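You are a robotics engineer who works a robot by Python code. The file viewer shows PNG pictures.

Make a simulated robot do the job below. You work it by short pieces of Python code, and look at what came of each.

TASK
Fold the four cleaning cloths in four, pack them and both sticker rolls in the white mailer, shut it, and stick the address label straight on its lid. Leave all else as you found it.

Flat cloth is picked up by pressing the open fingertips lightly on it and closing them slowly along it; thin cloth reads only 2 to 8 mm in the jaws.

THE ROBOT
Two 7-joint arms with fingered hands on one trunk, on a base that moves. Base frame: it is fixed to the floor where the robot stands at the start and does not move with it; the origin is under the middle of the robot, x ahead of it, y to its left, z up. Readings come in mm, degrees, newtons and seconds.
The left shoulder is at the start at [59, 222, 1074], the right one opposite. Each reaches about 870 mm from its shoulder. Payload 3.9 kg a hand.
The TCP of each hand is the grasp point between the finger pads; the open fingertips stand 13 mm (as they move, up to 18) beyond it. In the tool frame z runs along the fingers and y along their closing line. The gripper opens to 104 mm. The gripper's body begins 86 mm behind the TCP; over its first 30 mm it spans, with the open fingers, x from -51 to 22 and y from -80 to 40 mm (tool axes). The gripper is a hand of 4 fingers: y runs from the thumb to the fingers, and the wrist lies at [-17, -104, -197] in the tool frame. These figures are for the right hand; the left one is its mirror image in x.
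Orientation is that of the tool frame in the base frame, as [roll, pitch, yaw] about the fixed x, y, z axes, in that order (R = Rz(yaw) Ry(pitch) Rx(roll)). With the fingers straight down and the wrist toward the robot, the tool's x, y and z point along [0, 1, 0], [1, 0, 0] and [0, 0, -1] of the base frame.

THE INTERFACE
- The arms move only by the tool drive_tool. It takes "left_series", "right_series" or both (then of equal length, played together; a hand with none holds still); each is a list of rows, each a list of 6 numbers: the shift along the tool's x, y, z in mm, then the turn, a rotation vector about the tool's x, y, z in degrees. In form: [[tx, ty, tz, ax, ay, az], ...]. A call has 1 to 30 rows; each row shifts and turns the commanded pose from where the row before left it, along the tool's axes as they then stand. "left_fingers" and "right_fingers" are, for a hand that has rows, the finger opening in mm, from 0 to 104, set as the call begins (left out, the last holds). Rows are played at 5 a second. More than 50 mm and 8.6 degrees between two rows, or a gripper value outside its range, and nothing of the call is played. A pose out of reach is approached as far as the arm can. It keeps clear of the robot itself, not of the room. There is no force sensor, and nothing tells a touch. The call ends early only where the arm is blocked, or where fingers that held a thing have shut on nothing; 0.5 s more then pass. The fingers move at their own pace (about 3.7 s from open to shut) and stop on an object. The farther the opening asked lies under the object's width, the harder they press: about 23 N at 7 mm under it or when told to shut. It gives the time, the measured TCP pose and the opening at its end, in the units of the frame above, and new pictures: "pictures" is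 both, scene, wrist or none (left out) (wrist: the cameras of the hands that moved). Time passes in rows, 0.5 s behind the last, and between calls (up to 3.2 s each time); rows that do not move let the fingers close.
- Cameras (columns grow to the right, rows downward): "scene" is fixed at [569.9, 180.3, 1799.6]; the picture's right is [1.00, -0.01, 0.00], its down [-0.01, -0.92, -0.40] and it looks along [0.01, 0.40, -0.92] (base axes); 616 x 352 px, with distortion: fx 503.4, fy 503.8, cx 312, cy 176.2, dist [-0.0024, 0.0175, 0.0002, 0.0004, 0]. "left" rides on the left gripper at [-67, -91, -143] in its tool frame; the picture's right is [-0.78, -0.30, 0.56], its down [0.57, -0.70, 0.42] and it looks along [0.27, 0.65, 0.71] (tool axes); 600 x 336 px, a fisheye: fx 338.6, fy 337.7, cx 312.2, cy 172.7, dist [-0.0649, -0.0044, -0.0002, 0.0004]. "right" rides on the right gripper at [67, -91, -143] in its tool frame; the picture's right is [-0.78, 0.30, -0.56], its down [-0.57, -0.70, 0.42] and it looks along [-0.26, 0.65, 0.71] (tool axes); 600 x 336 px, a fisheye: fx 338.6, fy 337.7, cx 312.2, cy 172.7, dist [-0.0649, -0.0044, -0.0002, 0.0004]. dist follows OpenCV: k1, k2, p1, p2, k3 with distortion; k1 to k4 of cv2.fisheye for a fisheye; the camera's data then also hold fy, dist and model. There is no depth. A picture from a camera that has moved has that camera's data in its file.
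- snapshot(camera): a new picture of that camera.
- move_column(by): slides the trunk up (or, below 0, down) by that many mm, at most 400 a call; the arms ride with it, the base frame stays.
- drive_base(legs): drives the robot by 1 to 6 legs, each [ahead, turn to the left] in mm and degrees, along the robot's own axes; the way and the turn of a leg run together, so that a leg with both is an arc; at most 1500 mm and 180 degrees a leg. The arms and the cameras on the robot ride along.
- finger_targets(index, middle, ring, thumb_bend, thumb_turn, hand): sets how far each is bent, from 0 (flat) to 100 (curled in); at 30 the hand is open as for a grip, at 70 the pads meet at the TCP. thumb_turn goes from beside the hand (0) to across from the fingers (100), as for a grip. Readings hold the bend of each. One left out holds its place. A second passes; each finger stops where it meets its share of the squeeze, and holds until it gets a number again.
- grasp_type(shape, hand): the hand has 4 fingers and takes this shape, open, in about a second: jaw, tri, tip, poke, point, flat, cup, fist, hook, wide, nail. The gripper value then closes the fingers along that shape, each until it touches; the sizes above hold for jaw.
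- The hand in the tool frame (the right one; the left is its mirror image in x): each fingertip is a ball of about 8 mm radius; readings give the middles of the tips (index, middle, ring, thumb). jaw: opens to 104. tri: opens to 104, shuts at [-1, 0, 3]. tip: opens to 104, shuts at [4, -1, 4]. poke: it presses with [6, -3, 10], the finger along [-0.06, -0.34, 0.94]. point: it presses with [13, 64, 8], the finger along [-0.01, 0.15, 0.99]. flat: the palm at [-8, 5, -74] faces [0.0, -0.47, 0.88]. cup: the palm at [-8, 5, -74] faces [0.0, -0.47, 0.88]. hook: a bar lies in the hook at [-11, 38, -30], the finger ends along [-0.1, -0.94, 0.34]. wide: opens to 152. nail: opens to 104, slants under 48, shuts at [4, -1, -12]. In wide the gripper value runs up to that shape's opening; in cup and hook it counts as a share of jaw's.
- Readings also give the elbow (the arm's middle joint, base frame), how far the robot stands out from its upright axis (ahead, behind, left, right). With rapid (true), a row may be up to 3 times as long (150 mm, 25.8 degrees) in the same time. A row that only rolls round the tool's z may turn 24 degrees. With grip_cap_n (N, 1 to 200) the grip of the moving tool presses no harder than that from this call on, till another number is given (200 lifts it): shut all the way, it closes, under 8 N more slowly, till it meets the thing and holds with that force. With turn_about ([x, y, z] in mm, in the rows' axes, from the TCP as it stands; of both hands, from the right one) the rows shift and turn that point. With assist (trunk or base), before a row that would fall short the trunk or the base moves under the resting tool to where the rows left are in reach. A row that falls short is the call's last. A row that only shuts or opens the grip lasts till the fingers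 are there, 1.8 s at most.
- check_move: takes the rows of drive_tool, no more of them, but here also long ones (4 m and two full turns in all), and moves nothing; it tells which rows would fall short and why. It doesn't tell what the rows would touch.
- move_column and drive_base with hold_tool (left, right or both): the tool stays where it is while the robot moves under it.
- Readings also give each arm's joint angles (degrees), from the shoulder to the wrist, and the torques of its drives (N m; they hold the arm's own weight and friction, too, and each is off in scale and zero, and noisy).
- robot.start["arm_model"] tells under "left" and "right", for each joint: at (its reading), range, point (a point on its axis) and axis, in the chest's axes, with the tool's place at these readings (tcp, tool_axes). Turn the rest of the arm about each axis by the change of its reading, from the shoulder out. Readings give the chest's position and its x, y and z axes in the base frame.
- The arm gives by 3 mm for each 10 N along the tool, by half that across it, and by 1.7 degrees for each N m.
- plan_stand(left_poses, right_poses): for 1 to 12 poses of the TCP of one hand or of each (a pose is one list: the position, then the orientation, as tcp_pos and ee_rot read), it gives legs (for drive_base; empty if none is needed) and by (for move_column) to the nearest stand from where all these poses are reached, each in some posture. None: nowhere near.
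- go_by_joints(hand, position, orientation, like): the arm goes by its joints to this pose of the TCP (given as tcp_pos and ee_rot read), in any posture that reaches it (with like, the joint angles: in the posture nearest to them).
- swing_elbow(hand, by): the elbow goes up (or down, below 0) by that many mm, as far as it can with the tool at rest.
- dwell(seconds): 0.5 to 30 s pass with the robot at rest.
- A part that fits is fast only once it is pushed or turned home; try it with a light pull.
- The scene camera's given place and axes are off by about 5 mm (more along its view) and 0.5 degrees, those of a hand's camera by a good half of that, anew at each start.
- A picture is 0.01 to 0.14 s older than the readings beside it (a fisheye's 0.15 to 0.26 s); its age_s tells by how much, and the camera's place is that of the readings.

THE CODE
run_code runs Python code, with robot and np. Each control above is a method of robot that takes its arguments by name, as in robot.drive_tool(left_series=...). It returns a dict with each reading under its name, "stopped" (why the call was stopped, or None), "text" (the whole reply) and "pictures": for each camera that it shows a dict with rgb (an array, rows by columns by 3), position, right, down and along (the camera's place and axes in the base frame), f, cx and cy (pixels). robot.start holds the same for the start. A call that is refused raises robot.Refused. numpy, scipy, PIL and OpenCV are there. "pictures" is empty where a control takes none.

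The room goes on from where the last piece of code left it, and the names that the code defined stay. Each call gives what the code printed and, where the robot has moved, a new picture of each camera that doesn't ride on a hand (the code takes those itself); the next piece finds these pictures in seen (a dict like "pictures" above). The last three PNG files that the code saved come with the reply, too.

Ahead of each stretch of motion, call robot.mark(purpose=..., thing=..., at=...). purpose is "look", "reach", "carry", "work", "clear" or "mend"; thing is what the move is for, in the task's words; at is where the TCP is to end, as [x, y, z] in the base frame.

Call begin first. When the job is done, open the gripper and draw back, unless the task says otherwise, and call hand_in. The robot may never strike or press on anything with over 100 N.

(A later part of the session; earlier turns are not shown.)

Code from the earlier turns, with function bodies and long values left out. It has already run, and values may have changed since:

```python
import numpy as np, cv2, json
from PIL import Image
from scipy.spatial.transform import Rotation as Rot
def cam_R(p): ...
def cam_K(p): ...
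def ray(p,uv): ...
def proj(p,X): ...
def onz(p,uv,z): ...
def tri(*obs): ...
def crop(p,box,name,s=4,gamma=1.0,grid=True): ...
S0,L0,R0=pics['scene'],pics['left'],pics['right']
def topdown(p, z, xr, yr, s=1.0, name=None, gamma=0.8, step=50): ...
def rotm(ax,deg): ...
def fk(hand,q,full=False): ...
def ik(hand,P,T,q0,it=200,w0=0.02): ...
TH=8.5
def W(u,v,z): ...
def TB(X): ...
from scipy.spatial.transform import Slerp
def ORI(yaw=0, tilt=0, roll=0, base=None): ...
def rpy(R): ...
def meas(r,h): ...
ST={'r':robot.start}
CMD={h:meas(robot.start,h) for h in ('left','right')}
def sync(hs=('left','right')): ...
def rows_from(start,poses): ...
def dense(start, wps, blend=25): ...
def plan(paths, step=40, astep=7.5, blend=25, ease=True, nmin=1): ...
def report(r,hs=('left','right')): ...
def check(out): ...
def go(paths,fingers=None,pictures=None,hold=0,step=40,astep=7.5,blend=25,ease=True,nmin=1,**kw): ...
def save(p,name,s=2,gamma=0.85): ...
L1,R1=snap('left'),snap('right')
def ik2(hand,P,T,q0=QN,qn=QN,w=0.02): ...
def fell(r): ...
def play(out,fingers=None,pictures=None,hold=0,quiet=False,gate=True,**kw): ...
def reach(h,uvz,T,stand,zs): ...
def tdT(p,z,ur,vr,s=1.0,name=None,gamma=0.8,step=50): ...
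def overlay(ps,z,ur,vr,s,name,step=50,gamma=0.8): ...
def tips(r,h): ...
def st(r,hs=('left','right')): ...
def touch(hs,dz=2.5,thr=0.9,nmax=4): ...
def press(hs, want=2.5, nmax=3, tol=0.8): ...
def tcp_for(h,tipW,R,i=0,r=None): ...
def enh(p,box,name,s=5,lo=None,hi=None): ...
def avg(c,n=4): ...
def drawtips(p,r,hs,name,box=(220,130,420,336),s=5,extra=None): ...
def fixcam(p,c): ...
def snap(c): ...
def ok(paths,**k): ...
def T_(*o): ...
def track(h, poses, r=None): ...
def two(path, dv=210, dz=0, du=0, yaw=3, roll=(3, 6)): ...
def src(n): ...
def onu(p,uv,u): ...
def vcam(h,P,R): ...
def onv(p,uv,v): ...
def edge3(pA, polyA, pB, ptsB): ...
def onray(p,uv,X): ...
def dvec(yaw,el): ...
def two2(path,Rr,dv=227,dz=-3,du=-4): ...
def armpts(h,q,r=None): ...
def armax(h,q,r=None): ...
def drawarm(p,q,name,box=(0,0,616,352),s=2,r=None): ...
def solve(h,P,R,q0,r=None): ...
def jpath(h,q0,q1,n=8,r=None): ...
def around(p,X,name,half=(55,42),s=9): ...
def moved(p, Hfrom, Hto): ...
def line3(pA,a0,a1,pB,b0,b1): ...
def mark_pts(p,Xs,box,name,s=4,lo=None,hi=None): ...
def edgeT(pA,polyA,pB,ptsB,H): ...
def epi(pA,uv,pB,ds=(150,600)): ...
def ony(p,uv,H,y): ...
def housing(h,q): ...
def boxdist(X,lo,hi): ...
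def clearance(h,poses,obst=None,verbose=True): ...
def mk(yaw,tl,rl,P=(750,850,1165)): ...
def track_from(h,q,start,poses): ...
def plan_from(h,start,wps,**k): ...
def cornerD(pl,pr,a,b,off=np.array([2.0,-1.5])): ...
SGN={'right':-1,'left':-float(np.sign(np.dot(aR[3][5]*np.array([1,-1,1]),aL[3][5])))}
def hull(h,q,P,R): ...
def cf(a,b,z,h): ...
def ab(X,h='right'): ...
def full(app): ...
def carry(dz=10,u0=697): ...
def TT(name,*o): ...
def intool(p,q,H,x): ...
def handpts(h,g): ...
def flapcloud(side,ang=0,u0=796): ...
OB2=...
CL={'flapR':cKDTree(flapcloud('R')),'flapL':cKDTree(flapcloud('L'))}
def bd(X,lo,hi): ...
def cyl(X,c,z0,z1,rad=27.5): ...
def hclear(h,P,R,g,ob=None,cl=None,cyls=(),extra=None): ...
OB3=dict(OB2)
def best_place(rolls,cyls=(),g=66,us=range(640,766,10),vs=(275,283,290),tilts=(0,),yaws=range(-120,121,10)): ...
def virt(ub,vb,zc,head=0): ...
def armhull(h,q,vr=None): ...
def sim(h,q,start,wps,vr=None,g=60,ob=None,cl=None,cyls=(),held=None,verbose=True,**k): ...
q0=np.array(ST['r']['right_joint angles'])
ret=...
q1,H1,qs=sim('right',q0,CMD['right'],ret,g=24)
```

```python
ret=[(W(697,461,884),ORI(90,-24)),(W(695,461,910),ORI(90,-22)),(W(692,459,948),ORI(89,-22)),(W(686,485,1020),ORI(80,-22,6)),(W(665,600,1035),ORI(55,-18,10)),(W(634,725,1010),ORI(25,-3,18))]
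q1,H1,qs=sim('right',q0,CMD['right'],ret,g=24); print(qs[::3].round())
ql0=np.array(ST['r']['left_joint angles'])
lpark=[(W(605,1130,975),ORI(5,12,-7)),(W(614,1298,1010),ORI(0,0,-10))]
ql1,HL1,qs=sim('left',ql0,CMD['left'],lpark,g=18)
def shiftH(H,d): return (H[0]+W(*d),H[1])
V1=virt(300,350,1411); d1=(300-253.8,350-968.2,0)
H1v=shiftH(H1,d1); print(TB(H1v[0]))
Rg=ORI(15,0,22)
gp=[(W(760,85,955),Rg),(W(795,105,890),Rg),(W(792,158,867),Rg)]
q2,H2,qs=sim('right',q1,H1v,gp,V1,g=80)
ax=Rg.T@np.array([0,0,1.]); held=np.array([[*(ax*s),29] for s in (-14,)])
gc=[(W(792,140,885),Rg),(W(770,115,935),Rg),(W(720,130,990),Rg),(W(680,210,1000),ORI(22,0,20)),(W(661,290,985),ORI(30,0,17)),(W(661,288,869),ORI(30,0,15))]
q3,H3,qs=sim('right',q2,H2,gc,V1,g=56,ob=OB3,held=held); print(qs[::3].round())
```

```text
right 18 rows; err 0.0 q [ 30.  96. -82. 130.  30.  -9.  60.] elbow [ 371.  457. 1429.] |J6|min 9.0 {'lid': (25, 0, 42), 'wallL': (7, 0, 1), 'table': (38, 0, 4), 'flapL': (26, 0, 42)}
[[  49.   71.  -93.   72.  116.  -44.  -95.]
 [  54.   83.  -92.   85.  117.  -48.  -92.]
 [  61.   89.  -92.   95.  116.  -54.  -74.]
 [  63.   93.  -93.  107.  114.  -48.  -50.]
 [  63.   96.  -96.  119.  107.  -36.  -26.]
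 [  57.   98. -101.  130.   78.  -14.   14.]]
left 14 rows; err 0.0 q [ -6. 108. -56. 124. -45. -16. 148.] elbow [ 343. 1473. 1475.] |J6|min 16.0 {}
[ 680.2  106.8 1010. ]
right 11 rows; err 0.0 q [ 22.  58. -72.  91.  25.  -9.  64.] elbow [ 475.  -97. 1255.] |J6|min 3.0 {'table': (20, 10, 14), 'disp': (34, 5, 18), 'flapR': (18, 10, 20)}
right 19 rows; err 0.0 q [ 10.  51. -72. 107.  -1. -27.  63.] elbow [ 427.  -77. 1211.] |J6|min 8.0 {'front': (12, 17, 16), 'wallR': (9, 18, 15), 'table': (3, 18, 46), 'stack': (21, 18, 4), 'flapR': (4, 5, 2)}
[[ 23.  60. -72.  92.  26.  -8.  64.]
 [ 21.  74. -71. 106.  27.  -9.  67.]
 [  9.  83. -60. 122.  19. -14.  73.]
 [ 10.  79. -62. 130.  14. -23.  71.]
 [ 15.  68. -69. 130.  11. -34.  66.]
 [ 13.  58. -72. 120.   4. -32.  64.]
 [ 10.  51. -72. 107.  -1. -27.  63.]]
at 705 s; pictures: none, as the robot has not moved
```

```python
for lp in ([(W(600,1260,985),ORI(5,20,-5))],[(W(620,1130,950),ORI(5,20,0)),(W(610,1270,985),ORI(0,15,0))],[(W(630,1140,950),ORI(5,25,5)),(W(625,1280,990),ORI(0,20,8))]):
    ql1,HL1,qs=sim('left',ql0,CMD['left'],lp,g=18)
# right arm with the elbow lowered
def swing(h,q,H,dz,vr=None):
    vr=vr or ST['r']; C=np.array(vr['chest position']); A=np.array(vr['chest axes']); q=np.array(q,float)
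    z0=armhull(h,q,vr)[1][3][2]
    for it in range(400):
        p,R,pts,axs=fk(h,q,True); J=np.array([np.r_[np.cross(axs[i],p-pts[i])/200,axs[i]] for i in range(7)]).T
        n=np.linalg.svd(J)[2][-1]; z=armhull(h,q,vr)[1][3][2]
        if abs(z-z0-dz)<3: break
        s=np.sign((armhull(h,q+n*0.5,vr)[1][3][2]-z)*(z0+dz-z))
        q,_,_=ik(h,A@(H[0]-C),A@H[1],q+s*n*1.0,it=4,w0=0)
    return q
for dz in (-150,-230):
    q1s=swing('right',q1,H1,dz); print(dz,q1s.round(),armhull('right',q1s)[1][3].round())
    q2,H2,qs=sim('right',q1s,H1v,gp,V1,g=80)
    q3,H3,qs=sim('right',q2,H2,gc,V1,g=56,ob=OB3,held=held)
```

```text
left 12 rows; err 0.0 q [ -4.  92. -71. 124. -59. -51. 143.] elbow [ 332. 1480. 1391.] |J6|min 51.0 {}
left 13 rows; err 0.0 q [ -4.  94. -67. 125. -51. -45. 132.] elbow [ 335. 1480. 1403.] |J6|min 45.0 {}
left 13 rows; err 0.0 q [ -3.  90. -69. 125. -49. -55. 124.] elbow [ 335. 1479. 1382.] |J6|min 55.0 {}
-150 [-21.  64. -14. 131.  60. -45.  11.] [ 262.  490. 1281.]
right 11 rows; err 0.0 q [  0.  37. -31.  93.  49. -35.  10.] elbow [ 397.  -36. 1172.] |J6|min 35.0 {'table': (20, 10, 14), 'disp': (34, 5, 18), 'flapR': (18, 10, 20)}
right 19 rows; err 0.0 q [-12.  32. -45. 109.  17. -39.  19.] elbow [ 327.   -9. 1157.] |J6|min 35.0 {'front': (12, 17, 16), 'wallR': (9, 18, 15), 'table': (3, 18, 46), 'stack': (21, 18, 4), 'flapR': (4, 5, 2)}
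-230 [-23.  40.  -5. 130.  54. -63.  -1.] [ 233.  563. 1200.]
right 11 rows; err 0.0 q [ -4.  24. -17.  93.  45. -46.  -3.] elbow [ 378.   19. 1141.] |J6|min 46.0 {'table': (20, 10, 14), 'disp': (34, 5, 18), 'flapR': (18, 10, 20)}
right 19 rows; err 0.0 q [-18.  21. -36. 109.  19. -44.   4.] elbow [ 295.   40. 1143.] |J6|min 44.0 {'front': (12, 17, 16), 'wallR': (9, 18, 15), 'table': (3, 18, 46), 'stack': (21, 18, 4), 'flapR': (4, 5, 2)}
at 705 s; pictures: none, as the robot has not moved
```

```python
lp=[(CMD['left'][0]+[0,0,8],CMD['left'][1]),(W(603,1010,925),ORI(10,25,-4)),(W(606,1030,940),ORI(9,24,-3)),(W(612,1090,955),ORI(7,22,-2)),(W(615,1180,975),ORI(4,18,0)),(W(610,1270,990),ORI(0,15,0))]
r=go({'right':ret[:3]},step=[8,14,24],blend=8,ease=True)
ps=avg('scene',4); pr=avg('right',3)
enh(ps,(280,160,410,280),'s.png',8,lo=10,hi=190)
crop(pr,(0,0,600,336),'b.png',2,0.7)
```

```text
right uvz [692.  459.3 947.7] err [-0.   0.3 -0.3] aerr [0.  0.2 0.1] gap 23.3 q [ 54.  82. -93.  84. 118. -48. -93.]
t 706.9
at 707 s; pictures: scene, s.png, b.png
```

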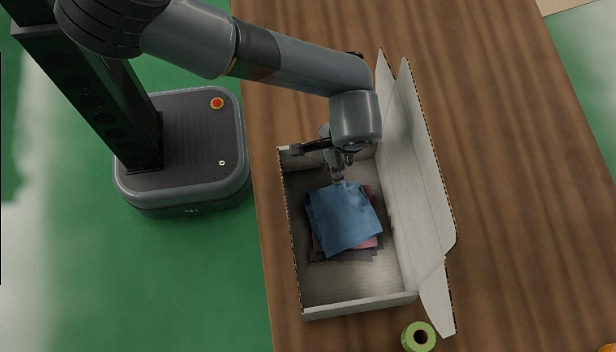

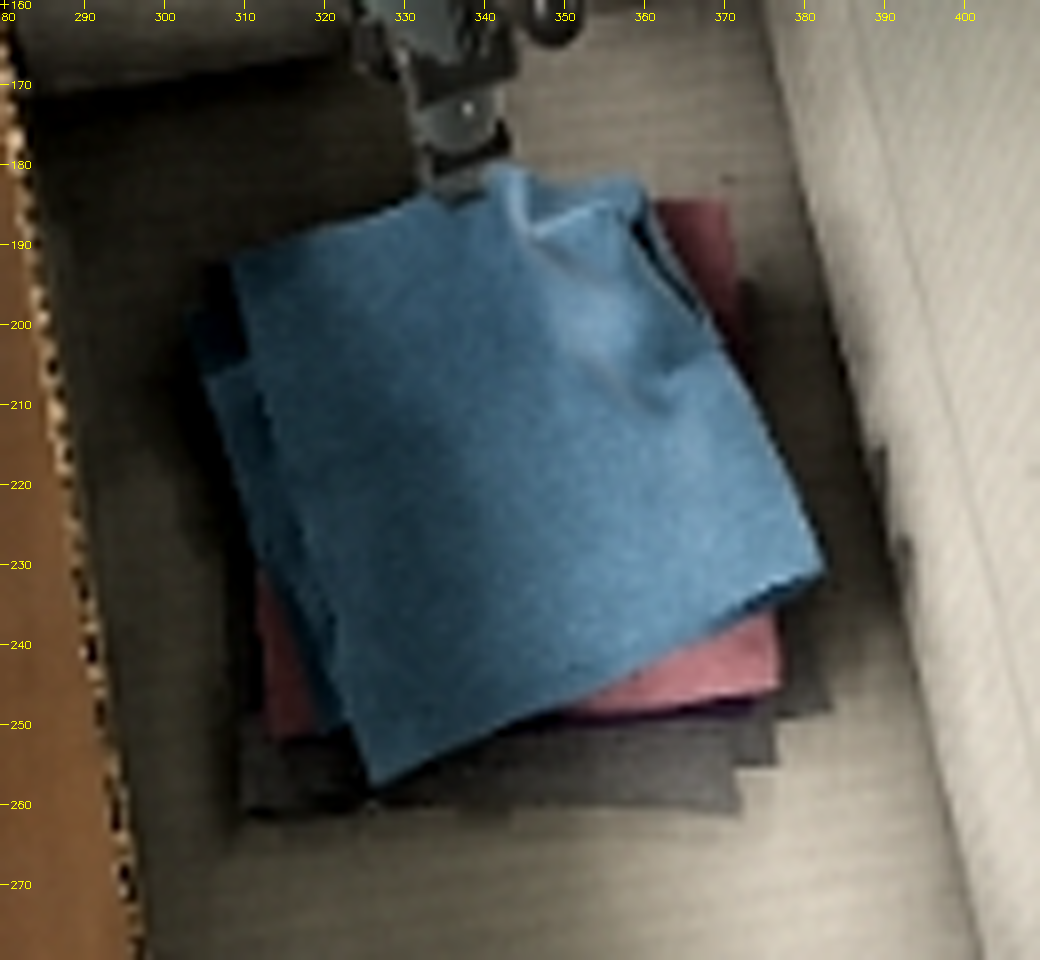

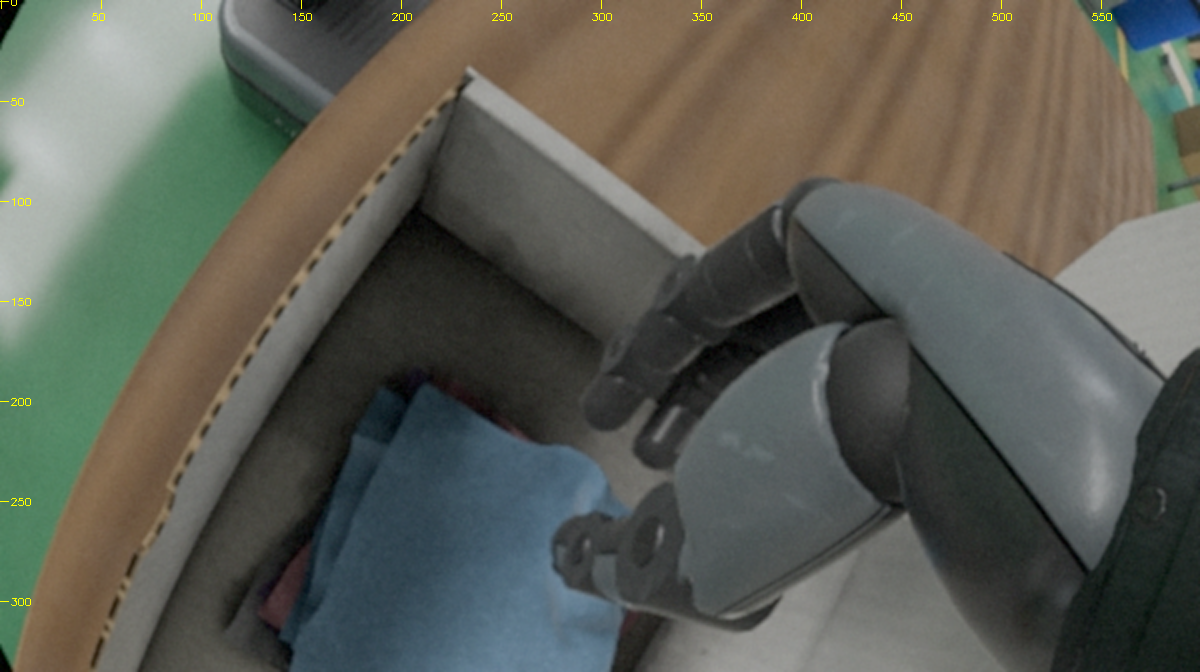

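```python
lp=[(W(606,1060,945),ORI(8,23,-3)),(W(615,1160,972),ORI(4,18,0)),(W(610,1270,990),ORI(0,15,0))]
pp={'right':ret[3:],'left':lp}
print(ok(pp,step=34,blend=35))
robot.mark(purpose='reach',thing='green sticker roll',at=list(W(792,158,867).round()))
r=go(pp,fingers={'right':80},step=34,blend=35)
print(r['right_elbow'],r['left_elbow'],r['stands out'])
```

```text
ok
right uvz [ 633.8  725.4 1009.4] err [-0.2  0.4 -0.6] aerr [-0.1  0.   0.3] gap 81.2 q [ 28.  96. -80. 130.  33.  -9.  57.]
left uvz [ 609.2 1269.9  990.5] err [-0.8 -0.1  0.5] aerr [-0.2 -0.1  0.2] gap 18.4 q [ -4.  95. -67. 126. -51. -45. 133.]
t 709.7
[298.0, 507.0, 1428.1] [112.1, 1514.0, 1409.0] [470.0, 240.0, 580.0, 580.0]
at 710 s; pictures: scene
```

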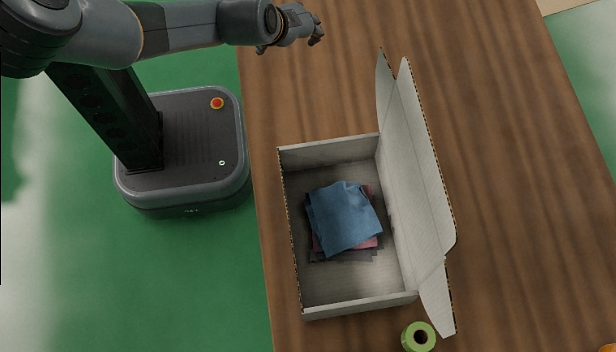

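```python
r=robot.swing_elbow(hand='right',by=-200); ST['r']=r; print(r['stopped'],r['right_joint angles'],r['stands out'])
def drive_sim(legs,r=None,n=12):
    r=r or ST['r']; x,y,hd=r['robot x, y, heading']; p=TB([x,y,0])[:2]; hd=hd-TH
    pts=[]
    for h in ('left','right'):
        P,R=meas(r,h); hp=handpts(h,r[h+'_finger_gap']); pts.append(np.c_[TB(P+hp[:,:3]@R.T),hp[:,3]]); pts.append(armhull(h,np.array(r[h+'_joint angles']),r)[0])
    pts=np.vstack(pts); Rz=lambda a:np.array([[np.cos(np.radians(a)),-np.sin(np.radians(a))],[np.sin(np.radians(a)),np.cos(np.radians(a))]])
    loc=(pts[:,:2]-p)@Rz(hd); best={}
    for li,(d,t) in enumerate(legs):
        for k in range(n):
            hm=hd+t/n/2; p=p+d/n*np.array([np.cos(np.radians(hm)),np.sin(np.radians(hm))]); hd+=t/n
            X=np.c_[p+loc@Rz(hd).T,pts[:,2]]
            for nme,(lo,hi) in OB2.items():
                dd=(bd(X,lo,hi)-pts[:,3]).min()
                if nme not in best or dd<best[nme][0]: best[nme]=(round(dd),li)
            for nme,tr in CL.items():
                dd=(tr.query(X)[0]-pts[:,3]).min()
                if nme not in best or dd<best[nme][0]: best[nme]=(round(dd),li)
        print('after leg',li,p.round(),round(hd,1))
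    print(best)
drive_sim([[0,-105],[555,0],[150,105.6],[110,0]])
drive_sim([[0,-100],[520,0],[170,100.6],[45,0]])
```

```text
None [-23.1, 48.2, -7.7, 130.3, 56.9, -57.5, 2.7] [470.0, 240.0, 580.0, 510.0]
after leg 0 [259. 967.] -105.7
after leg 1 [108. 433.] -105.7
after leg 2 [187. 329.] -0.1
after leg 3 [297. 329.] -0.1
{'lid': (118, 3), 'front': (49, 2), 'wallL': (52, 2), 'wallR': (58, 2), 'table': (152, 0), 'disp': (81, 2), 'label': (78, 2), 'flapR': (64, 3), 'flapL': (118, 3)}
after leg 0 [259. 967.] -100.7
after leg 1 [162. 456.] -100.7
after leg 2 [257. 341.] -0.1
after leg 3 [302. 341.] -0.1
{'lid': (82, 2), 'front': (50, 2), 'wallL': (49, 2), 'wallR': (50, 2), 'table': (152, 0), 'disp': (79, 2), 'label': (76, 2), 'flapR': (53, 3), 'flapL': (91, 2)}
at 712 s; pictures: scene
```

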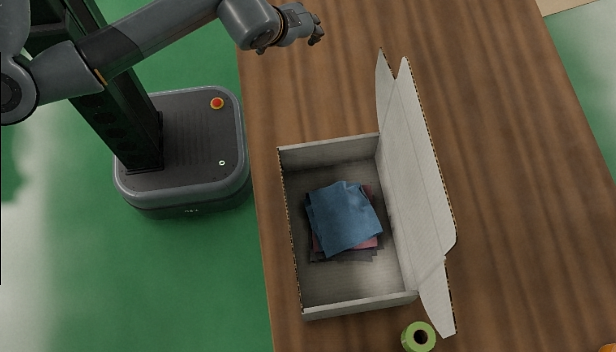

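```python
legs=[[0,-100],[490,0],[200,100.6]]
drive_sim(legs)
r=robot.drive_base(legs=legs); ST['r']=r; sync()
print(r['stopped'], r['robot x, y, heading'], TB(r['chest position']).round())
for h in ('left','right'): print(h,TB(meas(r,h)[0]).round(1))
ps=avg('scene',3); pl=avg('left',2); pr=avg('right',3)
Image.fromarray(np.vstack([pl['rgb'],pr['rgb']])).resize((1200,1344),Image.BICUBIC).save('w.png')
```

```text
after leg 0 [259. 967.] -100.7
after leg 1 [168. 486.] -100.7
after leg 2 [279. 351.] -0.1
{'lid': (69, 2), 'front': (49, 2), 'wallL': (51, 2), 'wallR': (50, 2), 'table': (152, 0), 'disp': (80, 2), 'label': (77, 2), 'flapR': (70, 2), 'flapL': (75, 2)}
None [206.9, 376.9, 5.9] [ 262.  343. 1411.]
left [625.9 634.2 990.3]
right [ 634.9   88.5 1010.4]
at 724 s; pictures: scene, w.png
```

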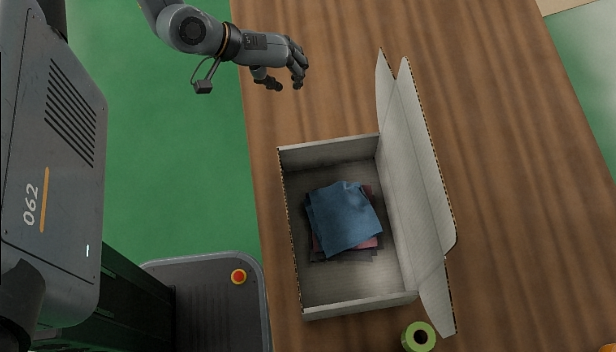

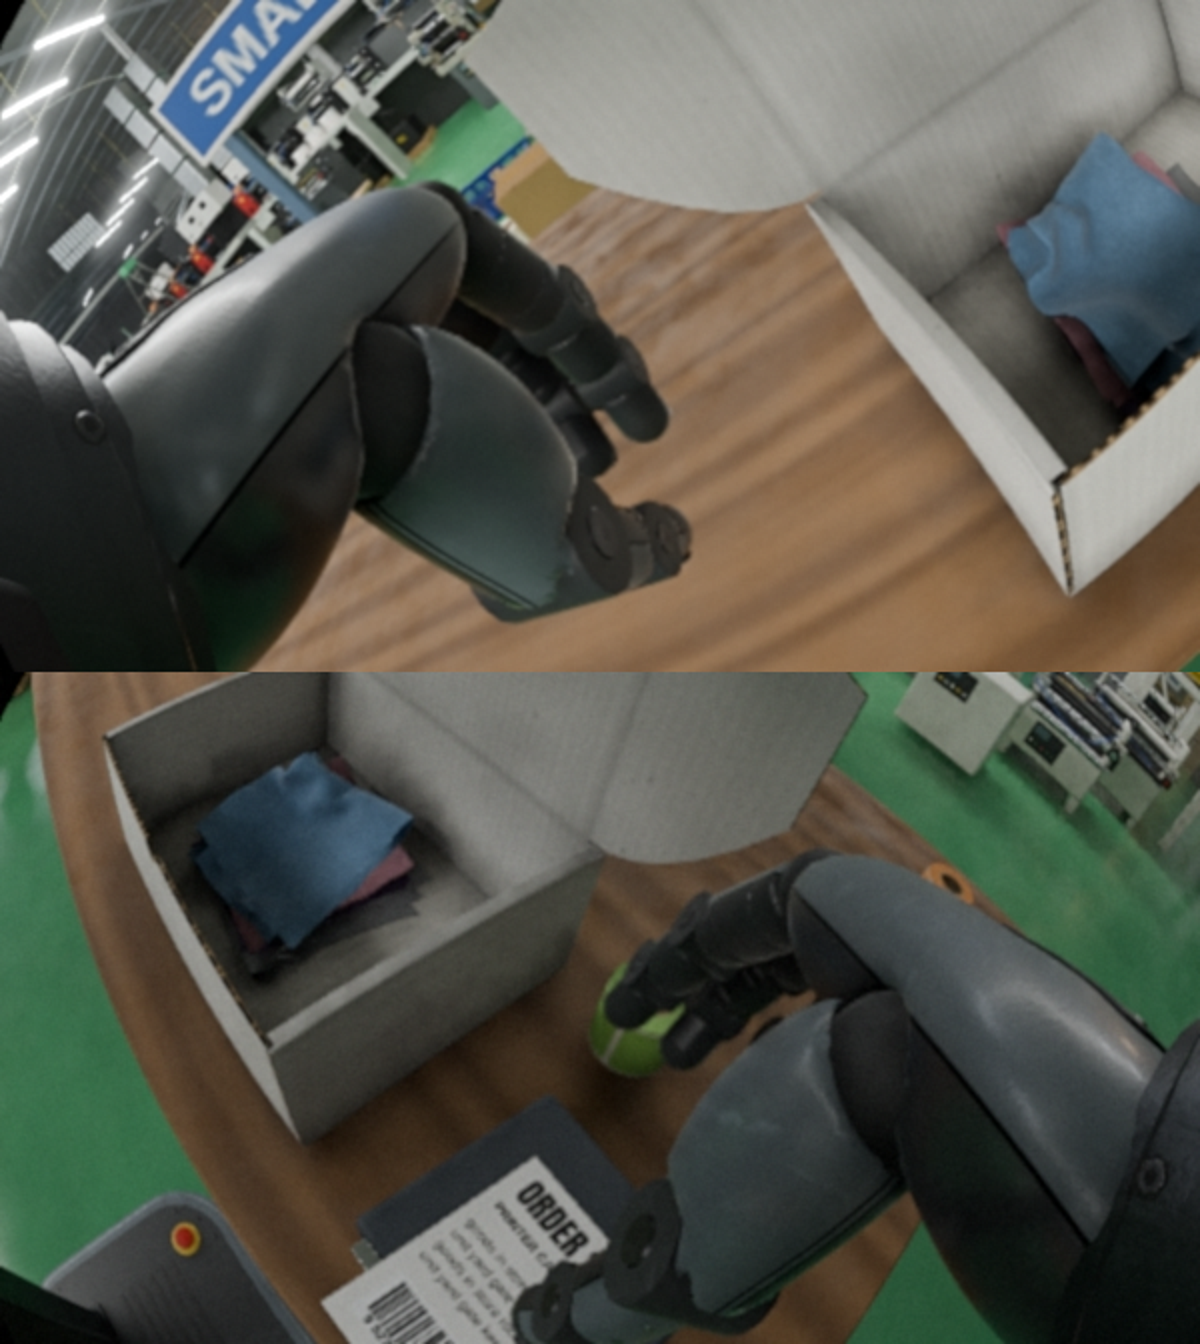

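```python
print('R box near-right top',TB(onz(pr,(136,189),926)).round(),'near-left top',TB(onz(pr,(52,33),926)).round(),'foot',TB(onz(pr,(152,235),823)).round(),'far-right top',TB(onz(pr,(302,90),926)).round())
print('L near-left top',TB(onz(pl,(527,243),926)).round(),'far-left top',TB(onz(pl,(403,102),926)).round(),'foot',TB(onz(pl,(536,298),821)).round())
TT('near-left top corner',(pr,(52,33)),(pl,(527,243)),(ps,(276.5,147)))
TT('near-right top corner',(pr,(136,189)),(ps,(301.5,313)))
TT('far-right top corner',(pr,(302,90)),(ps,(417,294)))
TT('orange top',(pr,(475.5,106.5)),(R1,(222.7,43)))
TT('label FL',(pr,(268.5,242)),(R0,(182,104.5)),(L1,(466.5,118)))
TT('label NL',(pr,(160.5,315)),(R0,(125.3,186)),(L1,(507.3,157)))
Rg=ORI(15,0,22)
gp=[(W(740,80,975),Rg),(W(795,105,895),Rg),(W(792,158,867),Rg)]
qr=np.array(r['right_joint angles'])
q2,H2,qs=sim('right',qr,CMD['right'],gp,g=80); print(ok({'right':gp}))
```

```text
R box near-right top [[592. 220. 926.]] near-left top [[594. 534. 926.]] foot [[592. 221. 823.]] far-right top [[800. 218. 926.]]
L near-left top [[584. 538. 926.]] far-left top [[782. 538. 926.]] foot [[582. 540. 821.]]
near-left top corner [591.7 540.4 922.5] 8.5
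near-right top corner [593.7 225.7 916.1] 0.1
far-right top corner [795.6 220.1 928.4] 3.3
orange top [1115.6   60.7  887.1] 4.8
label FL [664.4 125.  899.4] 7.6
label NL [547.5 134.6 901.5] 7.3
right 12 rows; err 0.0 q [  7.  26. -25.  84.  49. -42.   1.] elbow [ 382.    2. 1151.] |J6|min 42.0 {'table': (20, 11, 14), 'disp': (33, 6, 18), 'flapR': (18, 11, 20)}
ok
at 724 s; pictures: scene
```

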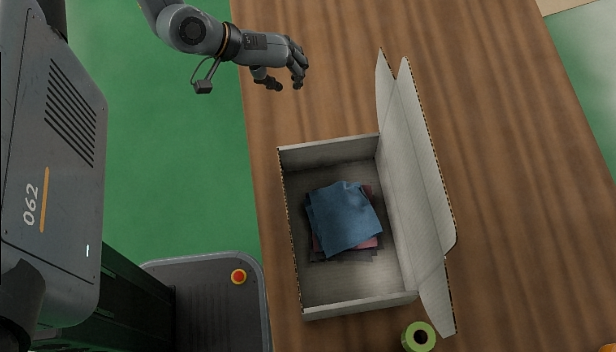

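```python
r=go({'right':[(W(740,80,975),Rg),(W(796,104,897),Rg)]},step=32,blend=30)
pr=avg('right',3); ps=avg('scene',3)
drawtips(pr,r,['right'],'b.png',(0,0,600,336),2)
crop(ps,(370,270,500,352),'s.png',7)
```

```text
right uvz [796.2 104.1 897.3] err [0.2 0.1 0.3] aerr [ 0.1  0.  -0.1] gap 81.3 q [  7.  32. -21.  87.  57. -46.  -3.]
t 725.7
at 726 s; pictures: scene, b.png, s.png
```

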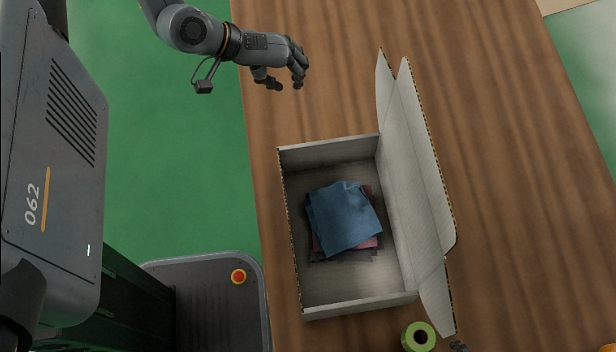

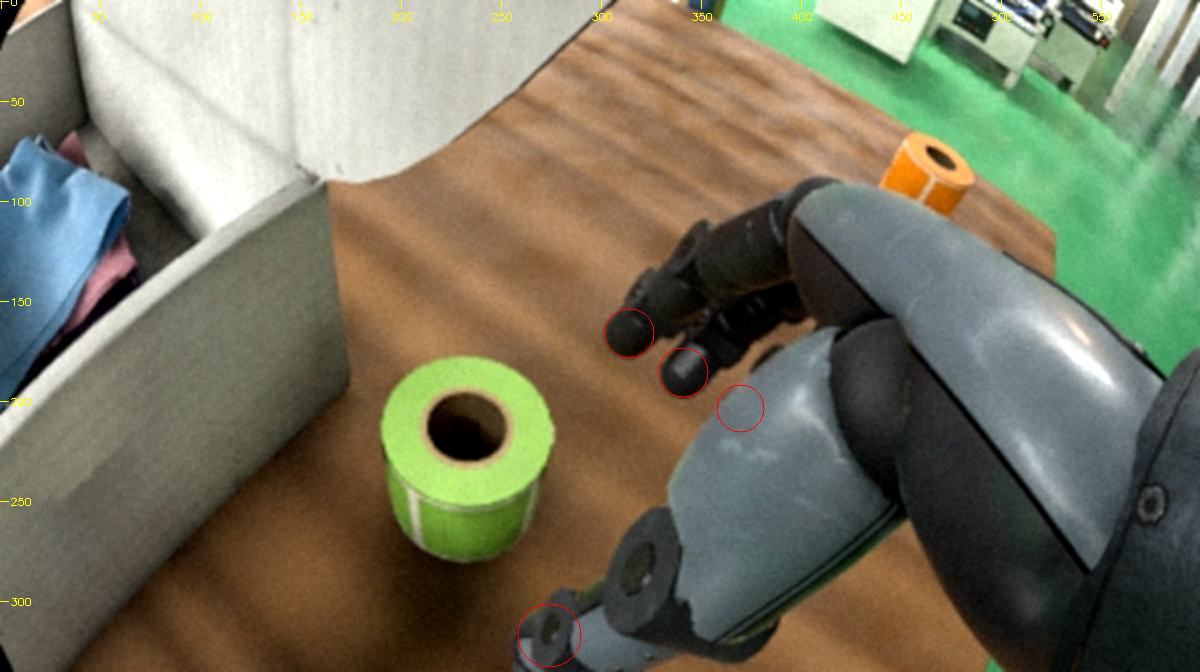

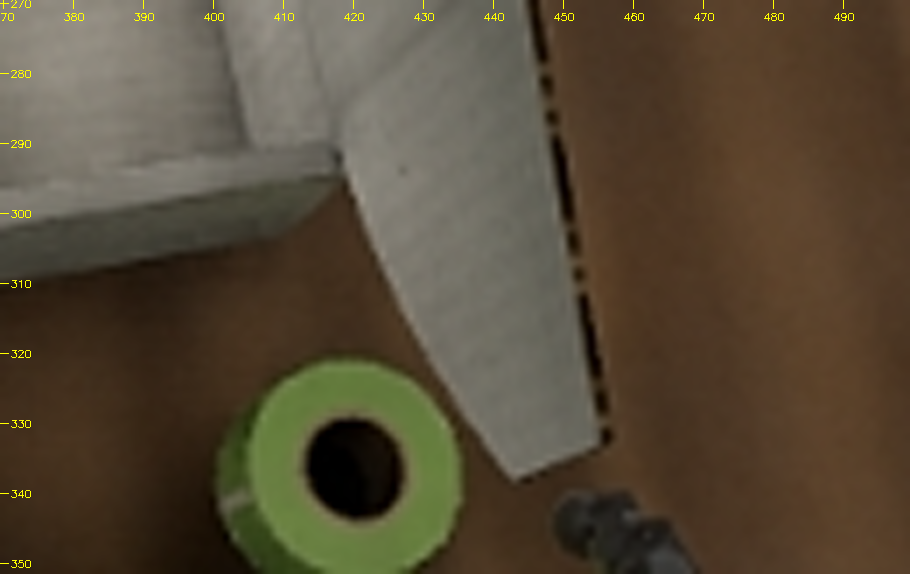

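```python
for z in (874,880,886):
    c=TB(onz(pr,(234,213),z))[0]; e=[TB(onz(pr,q,z))[0] for q in [(191,217),(277,215),(233,178),(236,252)]]
    print(z,c.round(1),'dia',round(np.linalg.norm(e[0]-e[1]),1),round(np.linalg.norm(e[2]-e[3]),1))
print('foot near',TB(onz(pr,(236,281),823)).round(1),'cam',TB(pr['position']).round())
TT('green',(pr,(234,213)),(ps,(420,336.5)))
TT('orange',(pr,(470,78.5)),(R1,(222.7,43)))
for z in (874,880,886): print(z,TB(onz(pr,(470,78.5),z)).round())
```

```text
874 [792.6 152.  874. ] dia 54.0 53.2
880 [789.8 149.9 880. ] dia 52.2 51.4
886 [787.  147.9 886. ] dia 50.5 49.7
foot near [[772.7 132.9 823. ]] cam [ 708.   89. 1056.]
green [798.3 158.5 858.5] 2.7
orange [1126.5   62.7  881.9] 4.8
874 [[1135.   56.  874.]]
880 [[1121.   57.  880.]]
886 [[1107.   58.  886.]]
at 726 s; pictures: none, as the robot has not moved
```

```python
gp=[(W(801,127,872),Rg),(W(794,151.5,860),Rg)]
q2,H2,qs=sim('right',np.array(r['right_joint angles']),CMD['right'],gp,g=81,cyls=[(794,152,823,872)],step=8)
r=go({'right':gp},step=18,blend=12)
pr=avg('right',2); crop(pr,(150,120,450,336),'a.png',3,0.7)
r=play({'right':[CMD['right']]},fingers={'right':46},hold=6,gate=False)
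st(r,['right'])
pr=avg('right',2); crop(pr,(150,120,450,336),'b.png',3,0.7)
```

```text
right 9 rows; err 0.0 q [  8.  26. -26.  82.  51. -41.  -1.] elbow [ 387.    0. 1152.] |J6|min 41.0 {'table': (13, 8, 14), 'disp': (39, 8, 16), 'flapR': (26, 8, 20), 'cyl0': (12, 5, 4)}
right uvz [794.  151.5 859.6] err [ 0.   0.  -0.4] aerr [ 0.   0.  -0.2] gap 81.3 q [  8.  26. -26.  82.  51. -41.  -1.]
t 727.1
right uvz [794.2 151.5 859.8] err [ 0.2 -0.  -0.2] aerr [ 0.1  0.  -0.2] gap 46.0 q [  8.  26. -26.  82.  51. -41.  -1.]
t 730.0
right err [ 0.2 -0.  -0.2] tipz [860.4 852.2 846.8 856.8] gap 46.0 tq [8.83, 3.95, 4.63, 7.15, -0.48, 0.7, -0.05] bend [53.0, 52.0, 58.0, 51.0, 100.0]
at 730 s; pictures: scene, a.png, b.png
```

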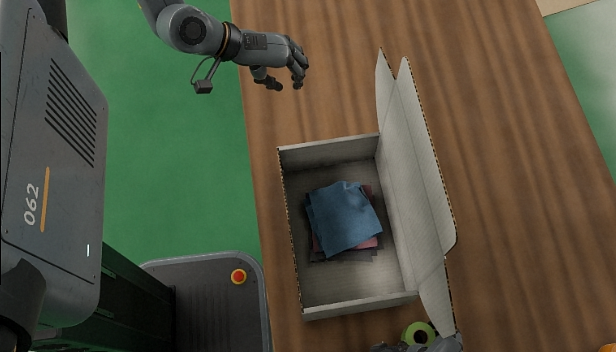

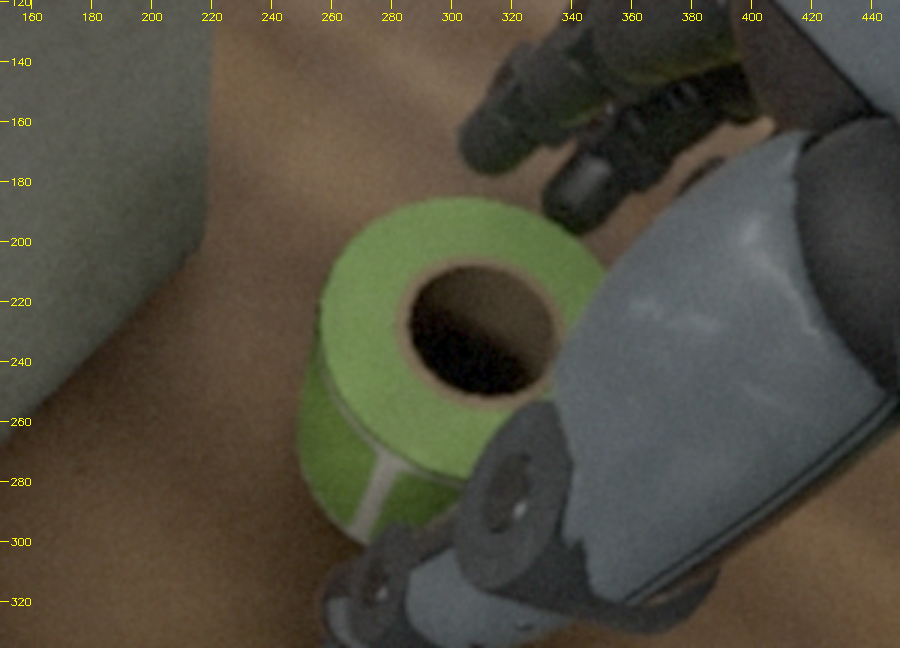

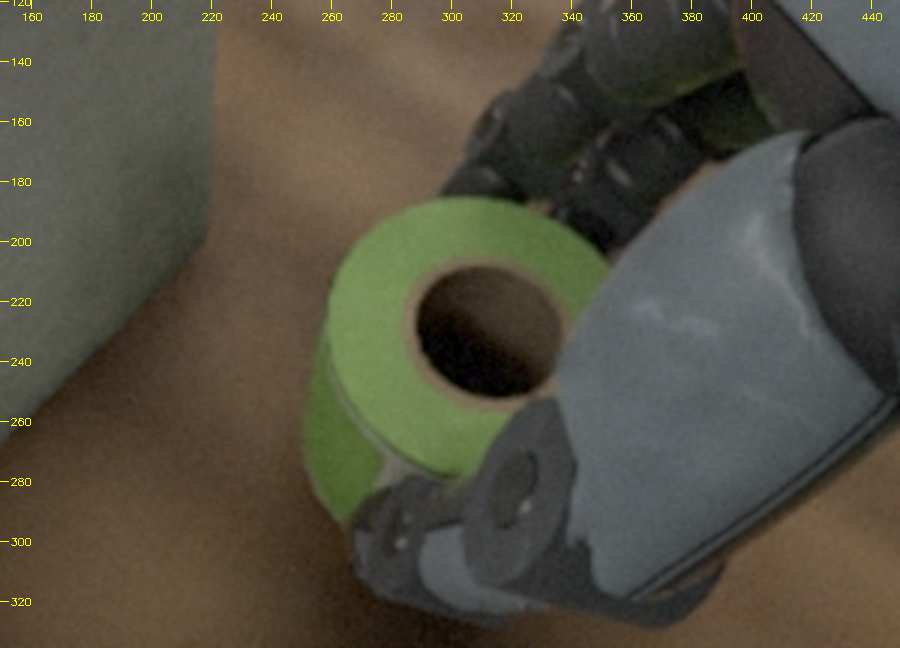

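```python
print(r['right_fingertips'])
ax=Rg.T@np.array([0,0,1.]); held=np.array([[*(ax*s),28] for s in (-10,)])
gc=[(W(795,138,880),Rg),(W(778,108,925),Rg),(W(725,112,985),Rg),(W(682,205,998),ORI(22,0,20)),(W(662,291,980),ORI(30,0,17)),(W(662,290,900),ORI(30,0,16))]
q3,H3,qs=sim('right',np.array(r['right_joint angles']),CMD['right'],gc,g=50,ob=OB3,held=held,step=15)
print(ok({'right':gc}))
for v in (284,288,292):
    for ro in (12,16,20):
        print(v,ro,{k:x for k,x in hclear('right',W(662,v,863),ORI(30,0,ro),62,OB3).items() if x[0]<20})
```

```text
[[9.5, 29.8, 3.2], [-11.1, 31.1, 3.7], [-31.5, 22.9, 1.2], [-0.4, -35.5, 3.1]]
right 29 rows; err 0.0 q [ -7.  26. -41. 109.  23. -48.  12.] elbow [ 304.   11. 1141.] |J6|min 42.0 {'front': (19, 28, 16), 'wallR': (19, 28, 16), 'table': (5, 0, 46), 'stack': (36, 28, 46), 'flapR': (15, 8, 2)}
ok
284 12 {'front': (11, 16), 'wallR': (5, 15)}
284 16 {'front': (12, 16), 'wallR': (1, 15), 'table': (19, 14)}
284 20 {'front': (14, 16), 'wallR': (-4, 15), 'table': (17, 14)}
288 12 {'front': (11, 16), 'wallR': (9, 15), 'stack': (16, 4)}
288 16 {'front': (12, 16), 'wallR': (4, 15), 'table': (19, 14), 'stack': (16, 4)}
288 20 {'front': (14, 16), 'wallR': (0, 15), 'table': (17, 14), 'stack': (17, 4)}
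292 12 {'front': (11, 16), 'wallR': (12, 15), 'stack': (12, 4)}
292 16 {'front': (12, 16), 'wallR': (8, 15), 'table': (19, 14), 'stack': (13, 4)}
292 20 {'front': (14, 16), 'wallR': (3, 15), 'table': (17, 14), 'stack': (13, 4)}
at 730 s; pictures: scene
```

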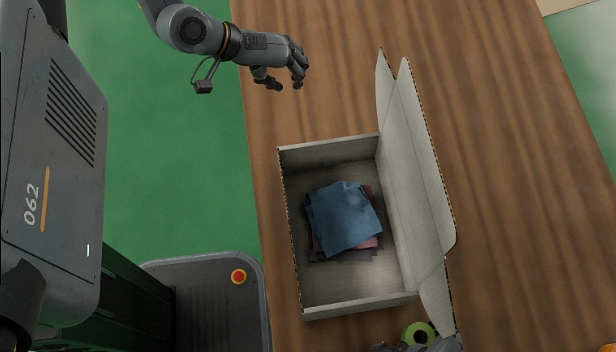

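```python
robot.mark(purpose='carry',thing='green sticker roll',at=list(W(662,289,867).round()))
gc=[(W(795,138,882),Rg),(W(778,108,925),Rg),(W(725,112,985),Rg),(W(682,205,998),ORI(22,0,20)),(W(662,291,980),ORI(30,0,17)),(W(662,291,895),ORI(30,0,15))]
r=go({'right':gc},fingers={'right':41},step=[12,22,30,32,30,24],blend=25)
st(r,['right']); print(r['right_fingertips'])
pr=avg('right',3); ps=avg('scene',3)
crop(pr,(0,0,600,336),'b.png',2,0.7)
crop(ps,(260,200,440,352),'s.png',6,0.8)
```

```text
right uvz [662.3 291.3 894.5] err [ 0.3  0.3 -0.5] aerr [ 0.1 -0.   0.2] gap 44.2 q [ -6.  25. -42. 108.  22. -47.  12.]
t 734.2
right err [ 0.3  0.3 -0.5] tipz [893.  887.9 884.5 891.7] gap 44.2 tq [4.61, -0.91, 3.08, 8.48, -0.8, 0.97, -0.06] bend [53.0, 53.0, 59.0, 53.0, 100.0]
[[9.2, 29.3, 4.1], [-11.0, 29.7, 3.9], [-31.0, 21.7, 2.0], [-0.2, -33.4, 2.8]]
at 734 s; pictures: scene, b.png, s.png
```

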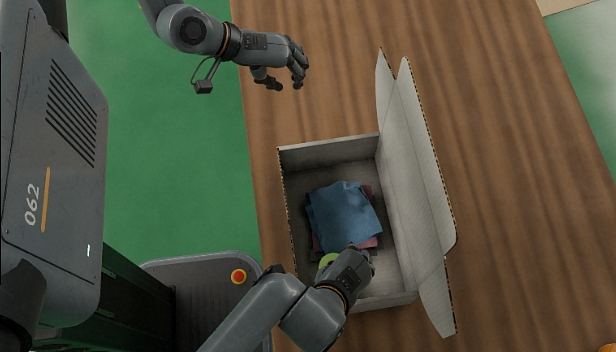

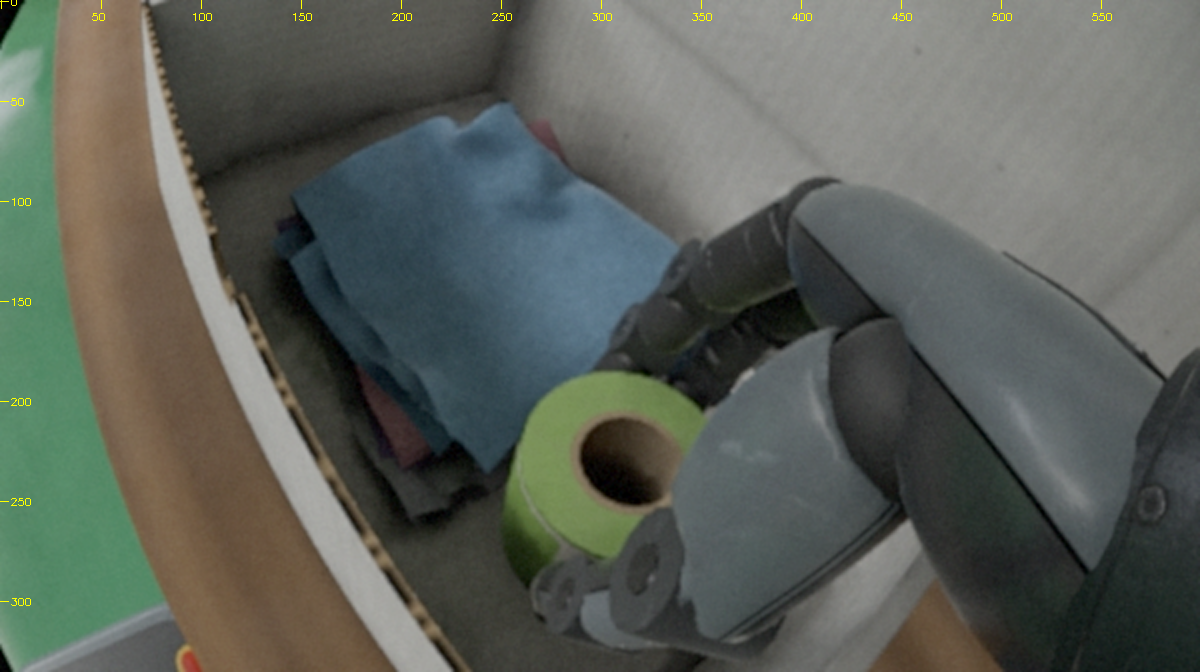

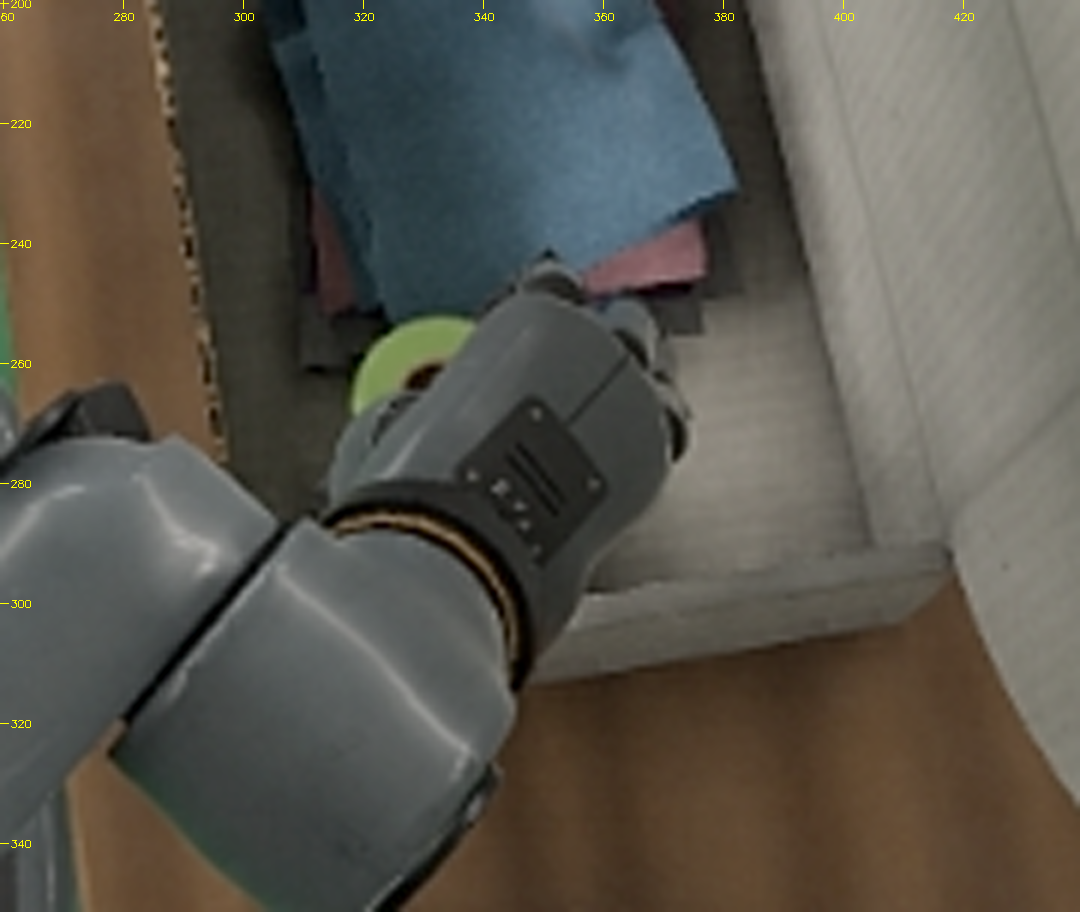

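```python
print('grey corner',TB(onz(pr,(208,260),830)).round(),'blue corner',TB(onz(pr,(244,236),852)).round(),'roll top',TB(onz(pr,(313.5,230),907)).round())
print('front rim',[TB(onz(pr,q,926)).round() for q in [(175,238),(215,305),(233,334)]])
r=go({'right':[(W(661,287,867),ORI(30,0,14))]},step=12,hold=1)
st(r,['right'])
pr=avg('right',3); crop(pr,(120,120,450,336),'b.png',3,0.6)
```

```text
grey corner [[626. 325. 830.]] blue corner [[650. 321. 852.]] roll top [[660. 291. 907.]]
front rim [array([[595., 315., 926.]]), array([[594., 284., 926.]]), array([[592., 272., 926.]])]
right uvz [660.8 287.3 866.9] err [-0.2  0.3 -0.1] aerr [0.2 0.1 0.2] gap 44.2 q [ -6.  24. -43. 103.  21. -43.  11.]
t 735.2
right err [-0.2  0.3 -0.1] tipz [865.2 860.4 857.4 864.1] gap 44.2 tq [4.82, -0.95, 2.89, 8.69, -0.77, 0.92, -0.02] bend [53.0, 53.0, 59.0, 53.0, 100.0]
at 735 s; pictures: scene, b.png
```

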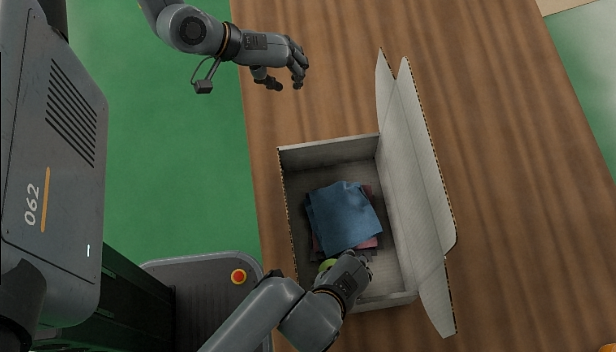

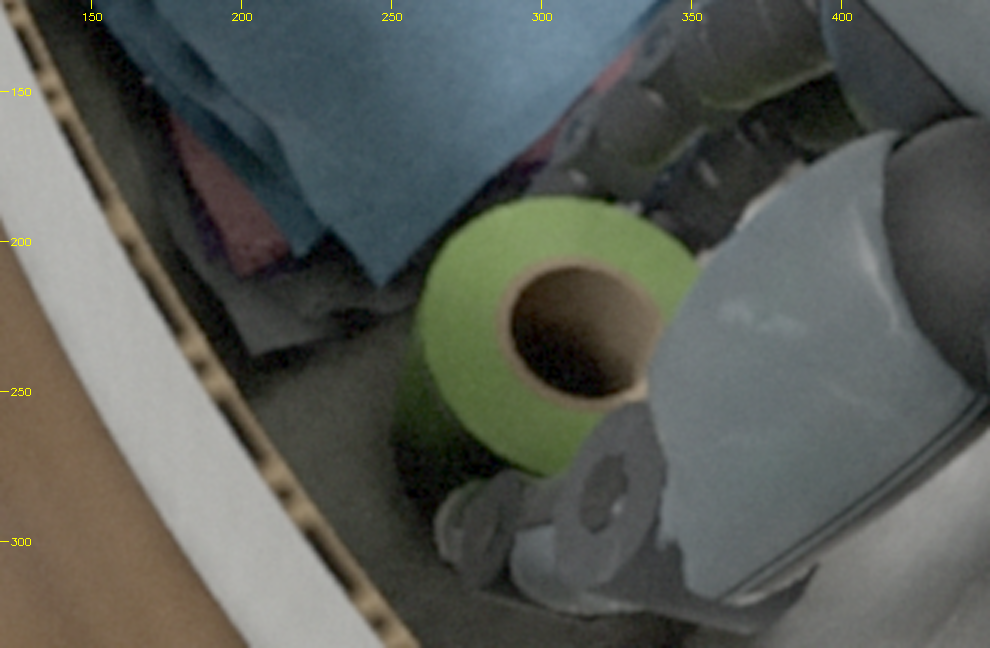

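```python
qr=np.array(r['right_joint angles']); hd=r['robot x, y, heading'][2]-TH; cb=TB(r['chest position']); print(cb,hd)
def standat(d): return virt(cb[0]+d*np.cos(np.radians(hd)),cb[1]+d*np.sin(np.radians(hd)),cb[2],hd),(d*np.cos(np.radians(hd)),d*np.sin(np.radians(hd)),0)
G=[(660,283,825,876)]
for yawp,D in ((40,190),(25,190),(40,215)):
    Ro=ORI(yawp,-10,-20); print('yaw',yawp,'D',D)
    out=[(W(661,286,905),ORI(30,0,14)),(W(663,280,975),ORI(30,0,12)),(W(700,120,1010),ORI(30,-4,0)),(W(790,40,990),ORI(yawp,-8,-12)),(W(890,55,955),Ro)]
    qa,Ha,_=sim('right',qr,CMD['right'],out,g=66,ob=OB3)
    V2,d2=standat(D); Hb=shiftH(Ha,d2); print(TB(Hb[0]).round())
    qb,Hb2,_=sim('right',qa,Hb,[(W(1125,58,925),Ro),(W(1132,58,862),Ro)],V2,g=80)
    qc,Hc,_=sim('right',qb,Hb2,[(W(1120,55,930),Ro),(W(1020,40,985),Ro)],V2,g=50)
    V3,d3=standat(-110); Hd=shiftH(Hc,np.array(d3)-d2); print(TB(Hd[0]).round())
    qd,He,qs=sim('right',qc,Hd,[(W(715,150,1005),ORI(50,-10,-20)),(W(728,283,985),ORI(60,-10,-20)),(W(728,283,866),ORI(60,-10,-20))],V3,g=60,ob=OB3,cyls=G)
```

```text
[ 262.6  343.5 1410.7] -2.5999999999999996
yaw 40 D 190
right 21 rows; err 0.0 q [ 26.  37. -37.  82.  33. -53. -16.] elbow [ 467.  -36. 1206.] |J6|min 45.0 {'front': (10, 0, 16), 'wallR': (10, 0, 16), 'table': (37, 0, 14), 'stack': (26, 0, 4), 'flapR': (11, 13, 2)}
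[1080.   46.  955.]
right 6 rows; err 0.0 q [ 41.  20. -44.  40.  40. -34. -27.] elbow [ 728.   46. 1217.] |J6|min 34.0 {'table': (15, 5, 4)}
right 9 rows; err 0.0 q [ 15.  44. -33. 100.  31. -59. -12.] elbow [ 603.  -80. 1207.] |J6|min 37.0 {'table': (29, 0, 4)}
[720.  54. 985.]
right 15 rows; err 0.0 q [ 28.  18. -55.  72.  21. -45. -15.] elbow [ 369.   63. 1169.] |J6|min 45.0 {'lid': (9, 9, 12), 'wallR': (12, 12, 17), 'table': (21, 14, 4), 'stack': (9, 14, 3), 'flapR': (13, 2, 12), 'cyl0': (19, 14, 17)}
yaw 25 D 190
right 21 rows; err 0.0 q [ 26.  33. -37.  80.  21. -58.   2.] elbow [ 470.  -20. 1197.] |J6|min 45.0 {'front': (10, 0, 16), 'wallR': (10, 0, 16), 'table': (37, 0, 14), 'stack': (26, 0, 4), 'flapR': (-5, 20, 28)}
[1080.   46.  955.]
right 6 rows; err 0.0 q [ 41.  17. -44.  36.  25. -36.  -3.] elbow [ 730.   62. 1214.] |J6|min 36.0 {'table': (15, 5, 4), 'flapR': (35, 5, 38)}
right 9 rows; err 0.0 q [ 15.  40. -33.  99.  20. -64.   5.] elbow [ 607.  -62. 1194.] |J6|min 39.0 {'table': (29, 0, 4), 'flapR': (38, 0, 38)}
[720.  54. 985.]
right 15 rows; err 0.0 q [ 28.  18. -56.  72.  21. -44. -14.] elbow [ 370.   61. 1171.] |J6|min 44.0 {'lid': (9, 9, 12), 'wallR': (12, 12, 17), 'table': (21, 14, 4), 'stack': (9, 14, 3), 'flapR': (12, 2, 12), 'cyl0': (19, 14, 17)}
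yaw 40 D 215
right 21 rows; err 0.0 q [ 26.  37. -37.  82.  33. -53. -16.] elbow [ 467.  -36. 1206.] |J6|min 45.0 {'front': (10, 0, 16), 'wallR': (10, 0, 16), 'table': (37, 0, 14), 'stack': (26, 0, 4), 'flapR': (11, 13, 2)}
[1105.   45.  955.]
right 6 rows; err 0.0 q [ 34.  24. -43.  53.  34. -37. -21.] elbow [ 723.   17. 1200.] |J6|min 37.0 {'table': (15, 5, 4)}
right 9 rows; err 0.0 q [ 11.  46. -32. 106.  29. -59. -10.] elbow [ 606.  -89. 1207.] |J6|min 40.0 {'table': (29, 0, 4)}
[695.  55. 985.]
right 15 rows; err 0.0 q [ 28.  18. -55.  72.  21. -45. -15.] elbow [ 369.   63. 1169.] |J6|min 45.0 {'lid': (9, 9, 12), 'wallR': (12, 12, 17), 'table': (21, 14, 4), 'stack': (9, 14, 3), 'flapR': (14, 5, 12), 'cyl0': (19, 14, 17)}
at 735 s; pictures: none, as the robot has not moved
```

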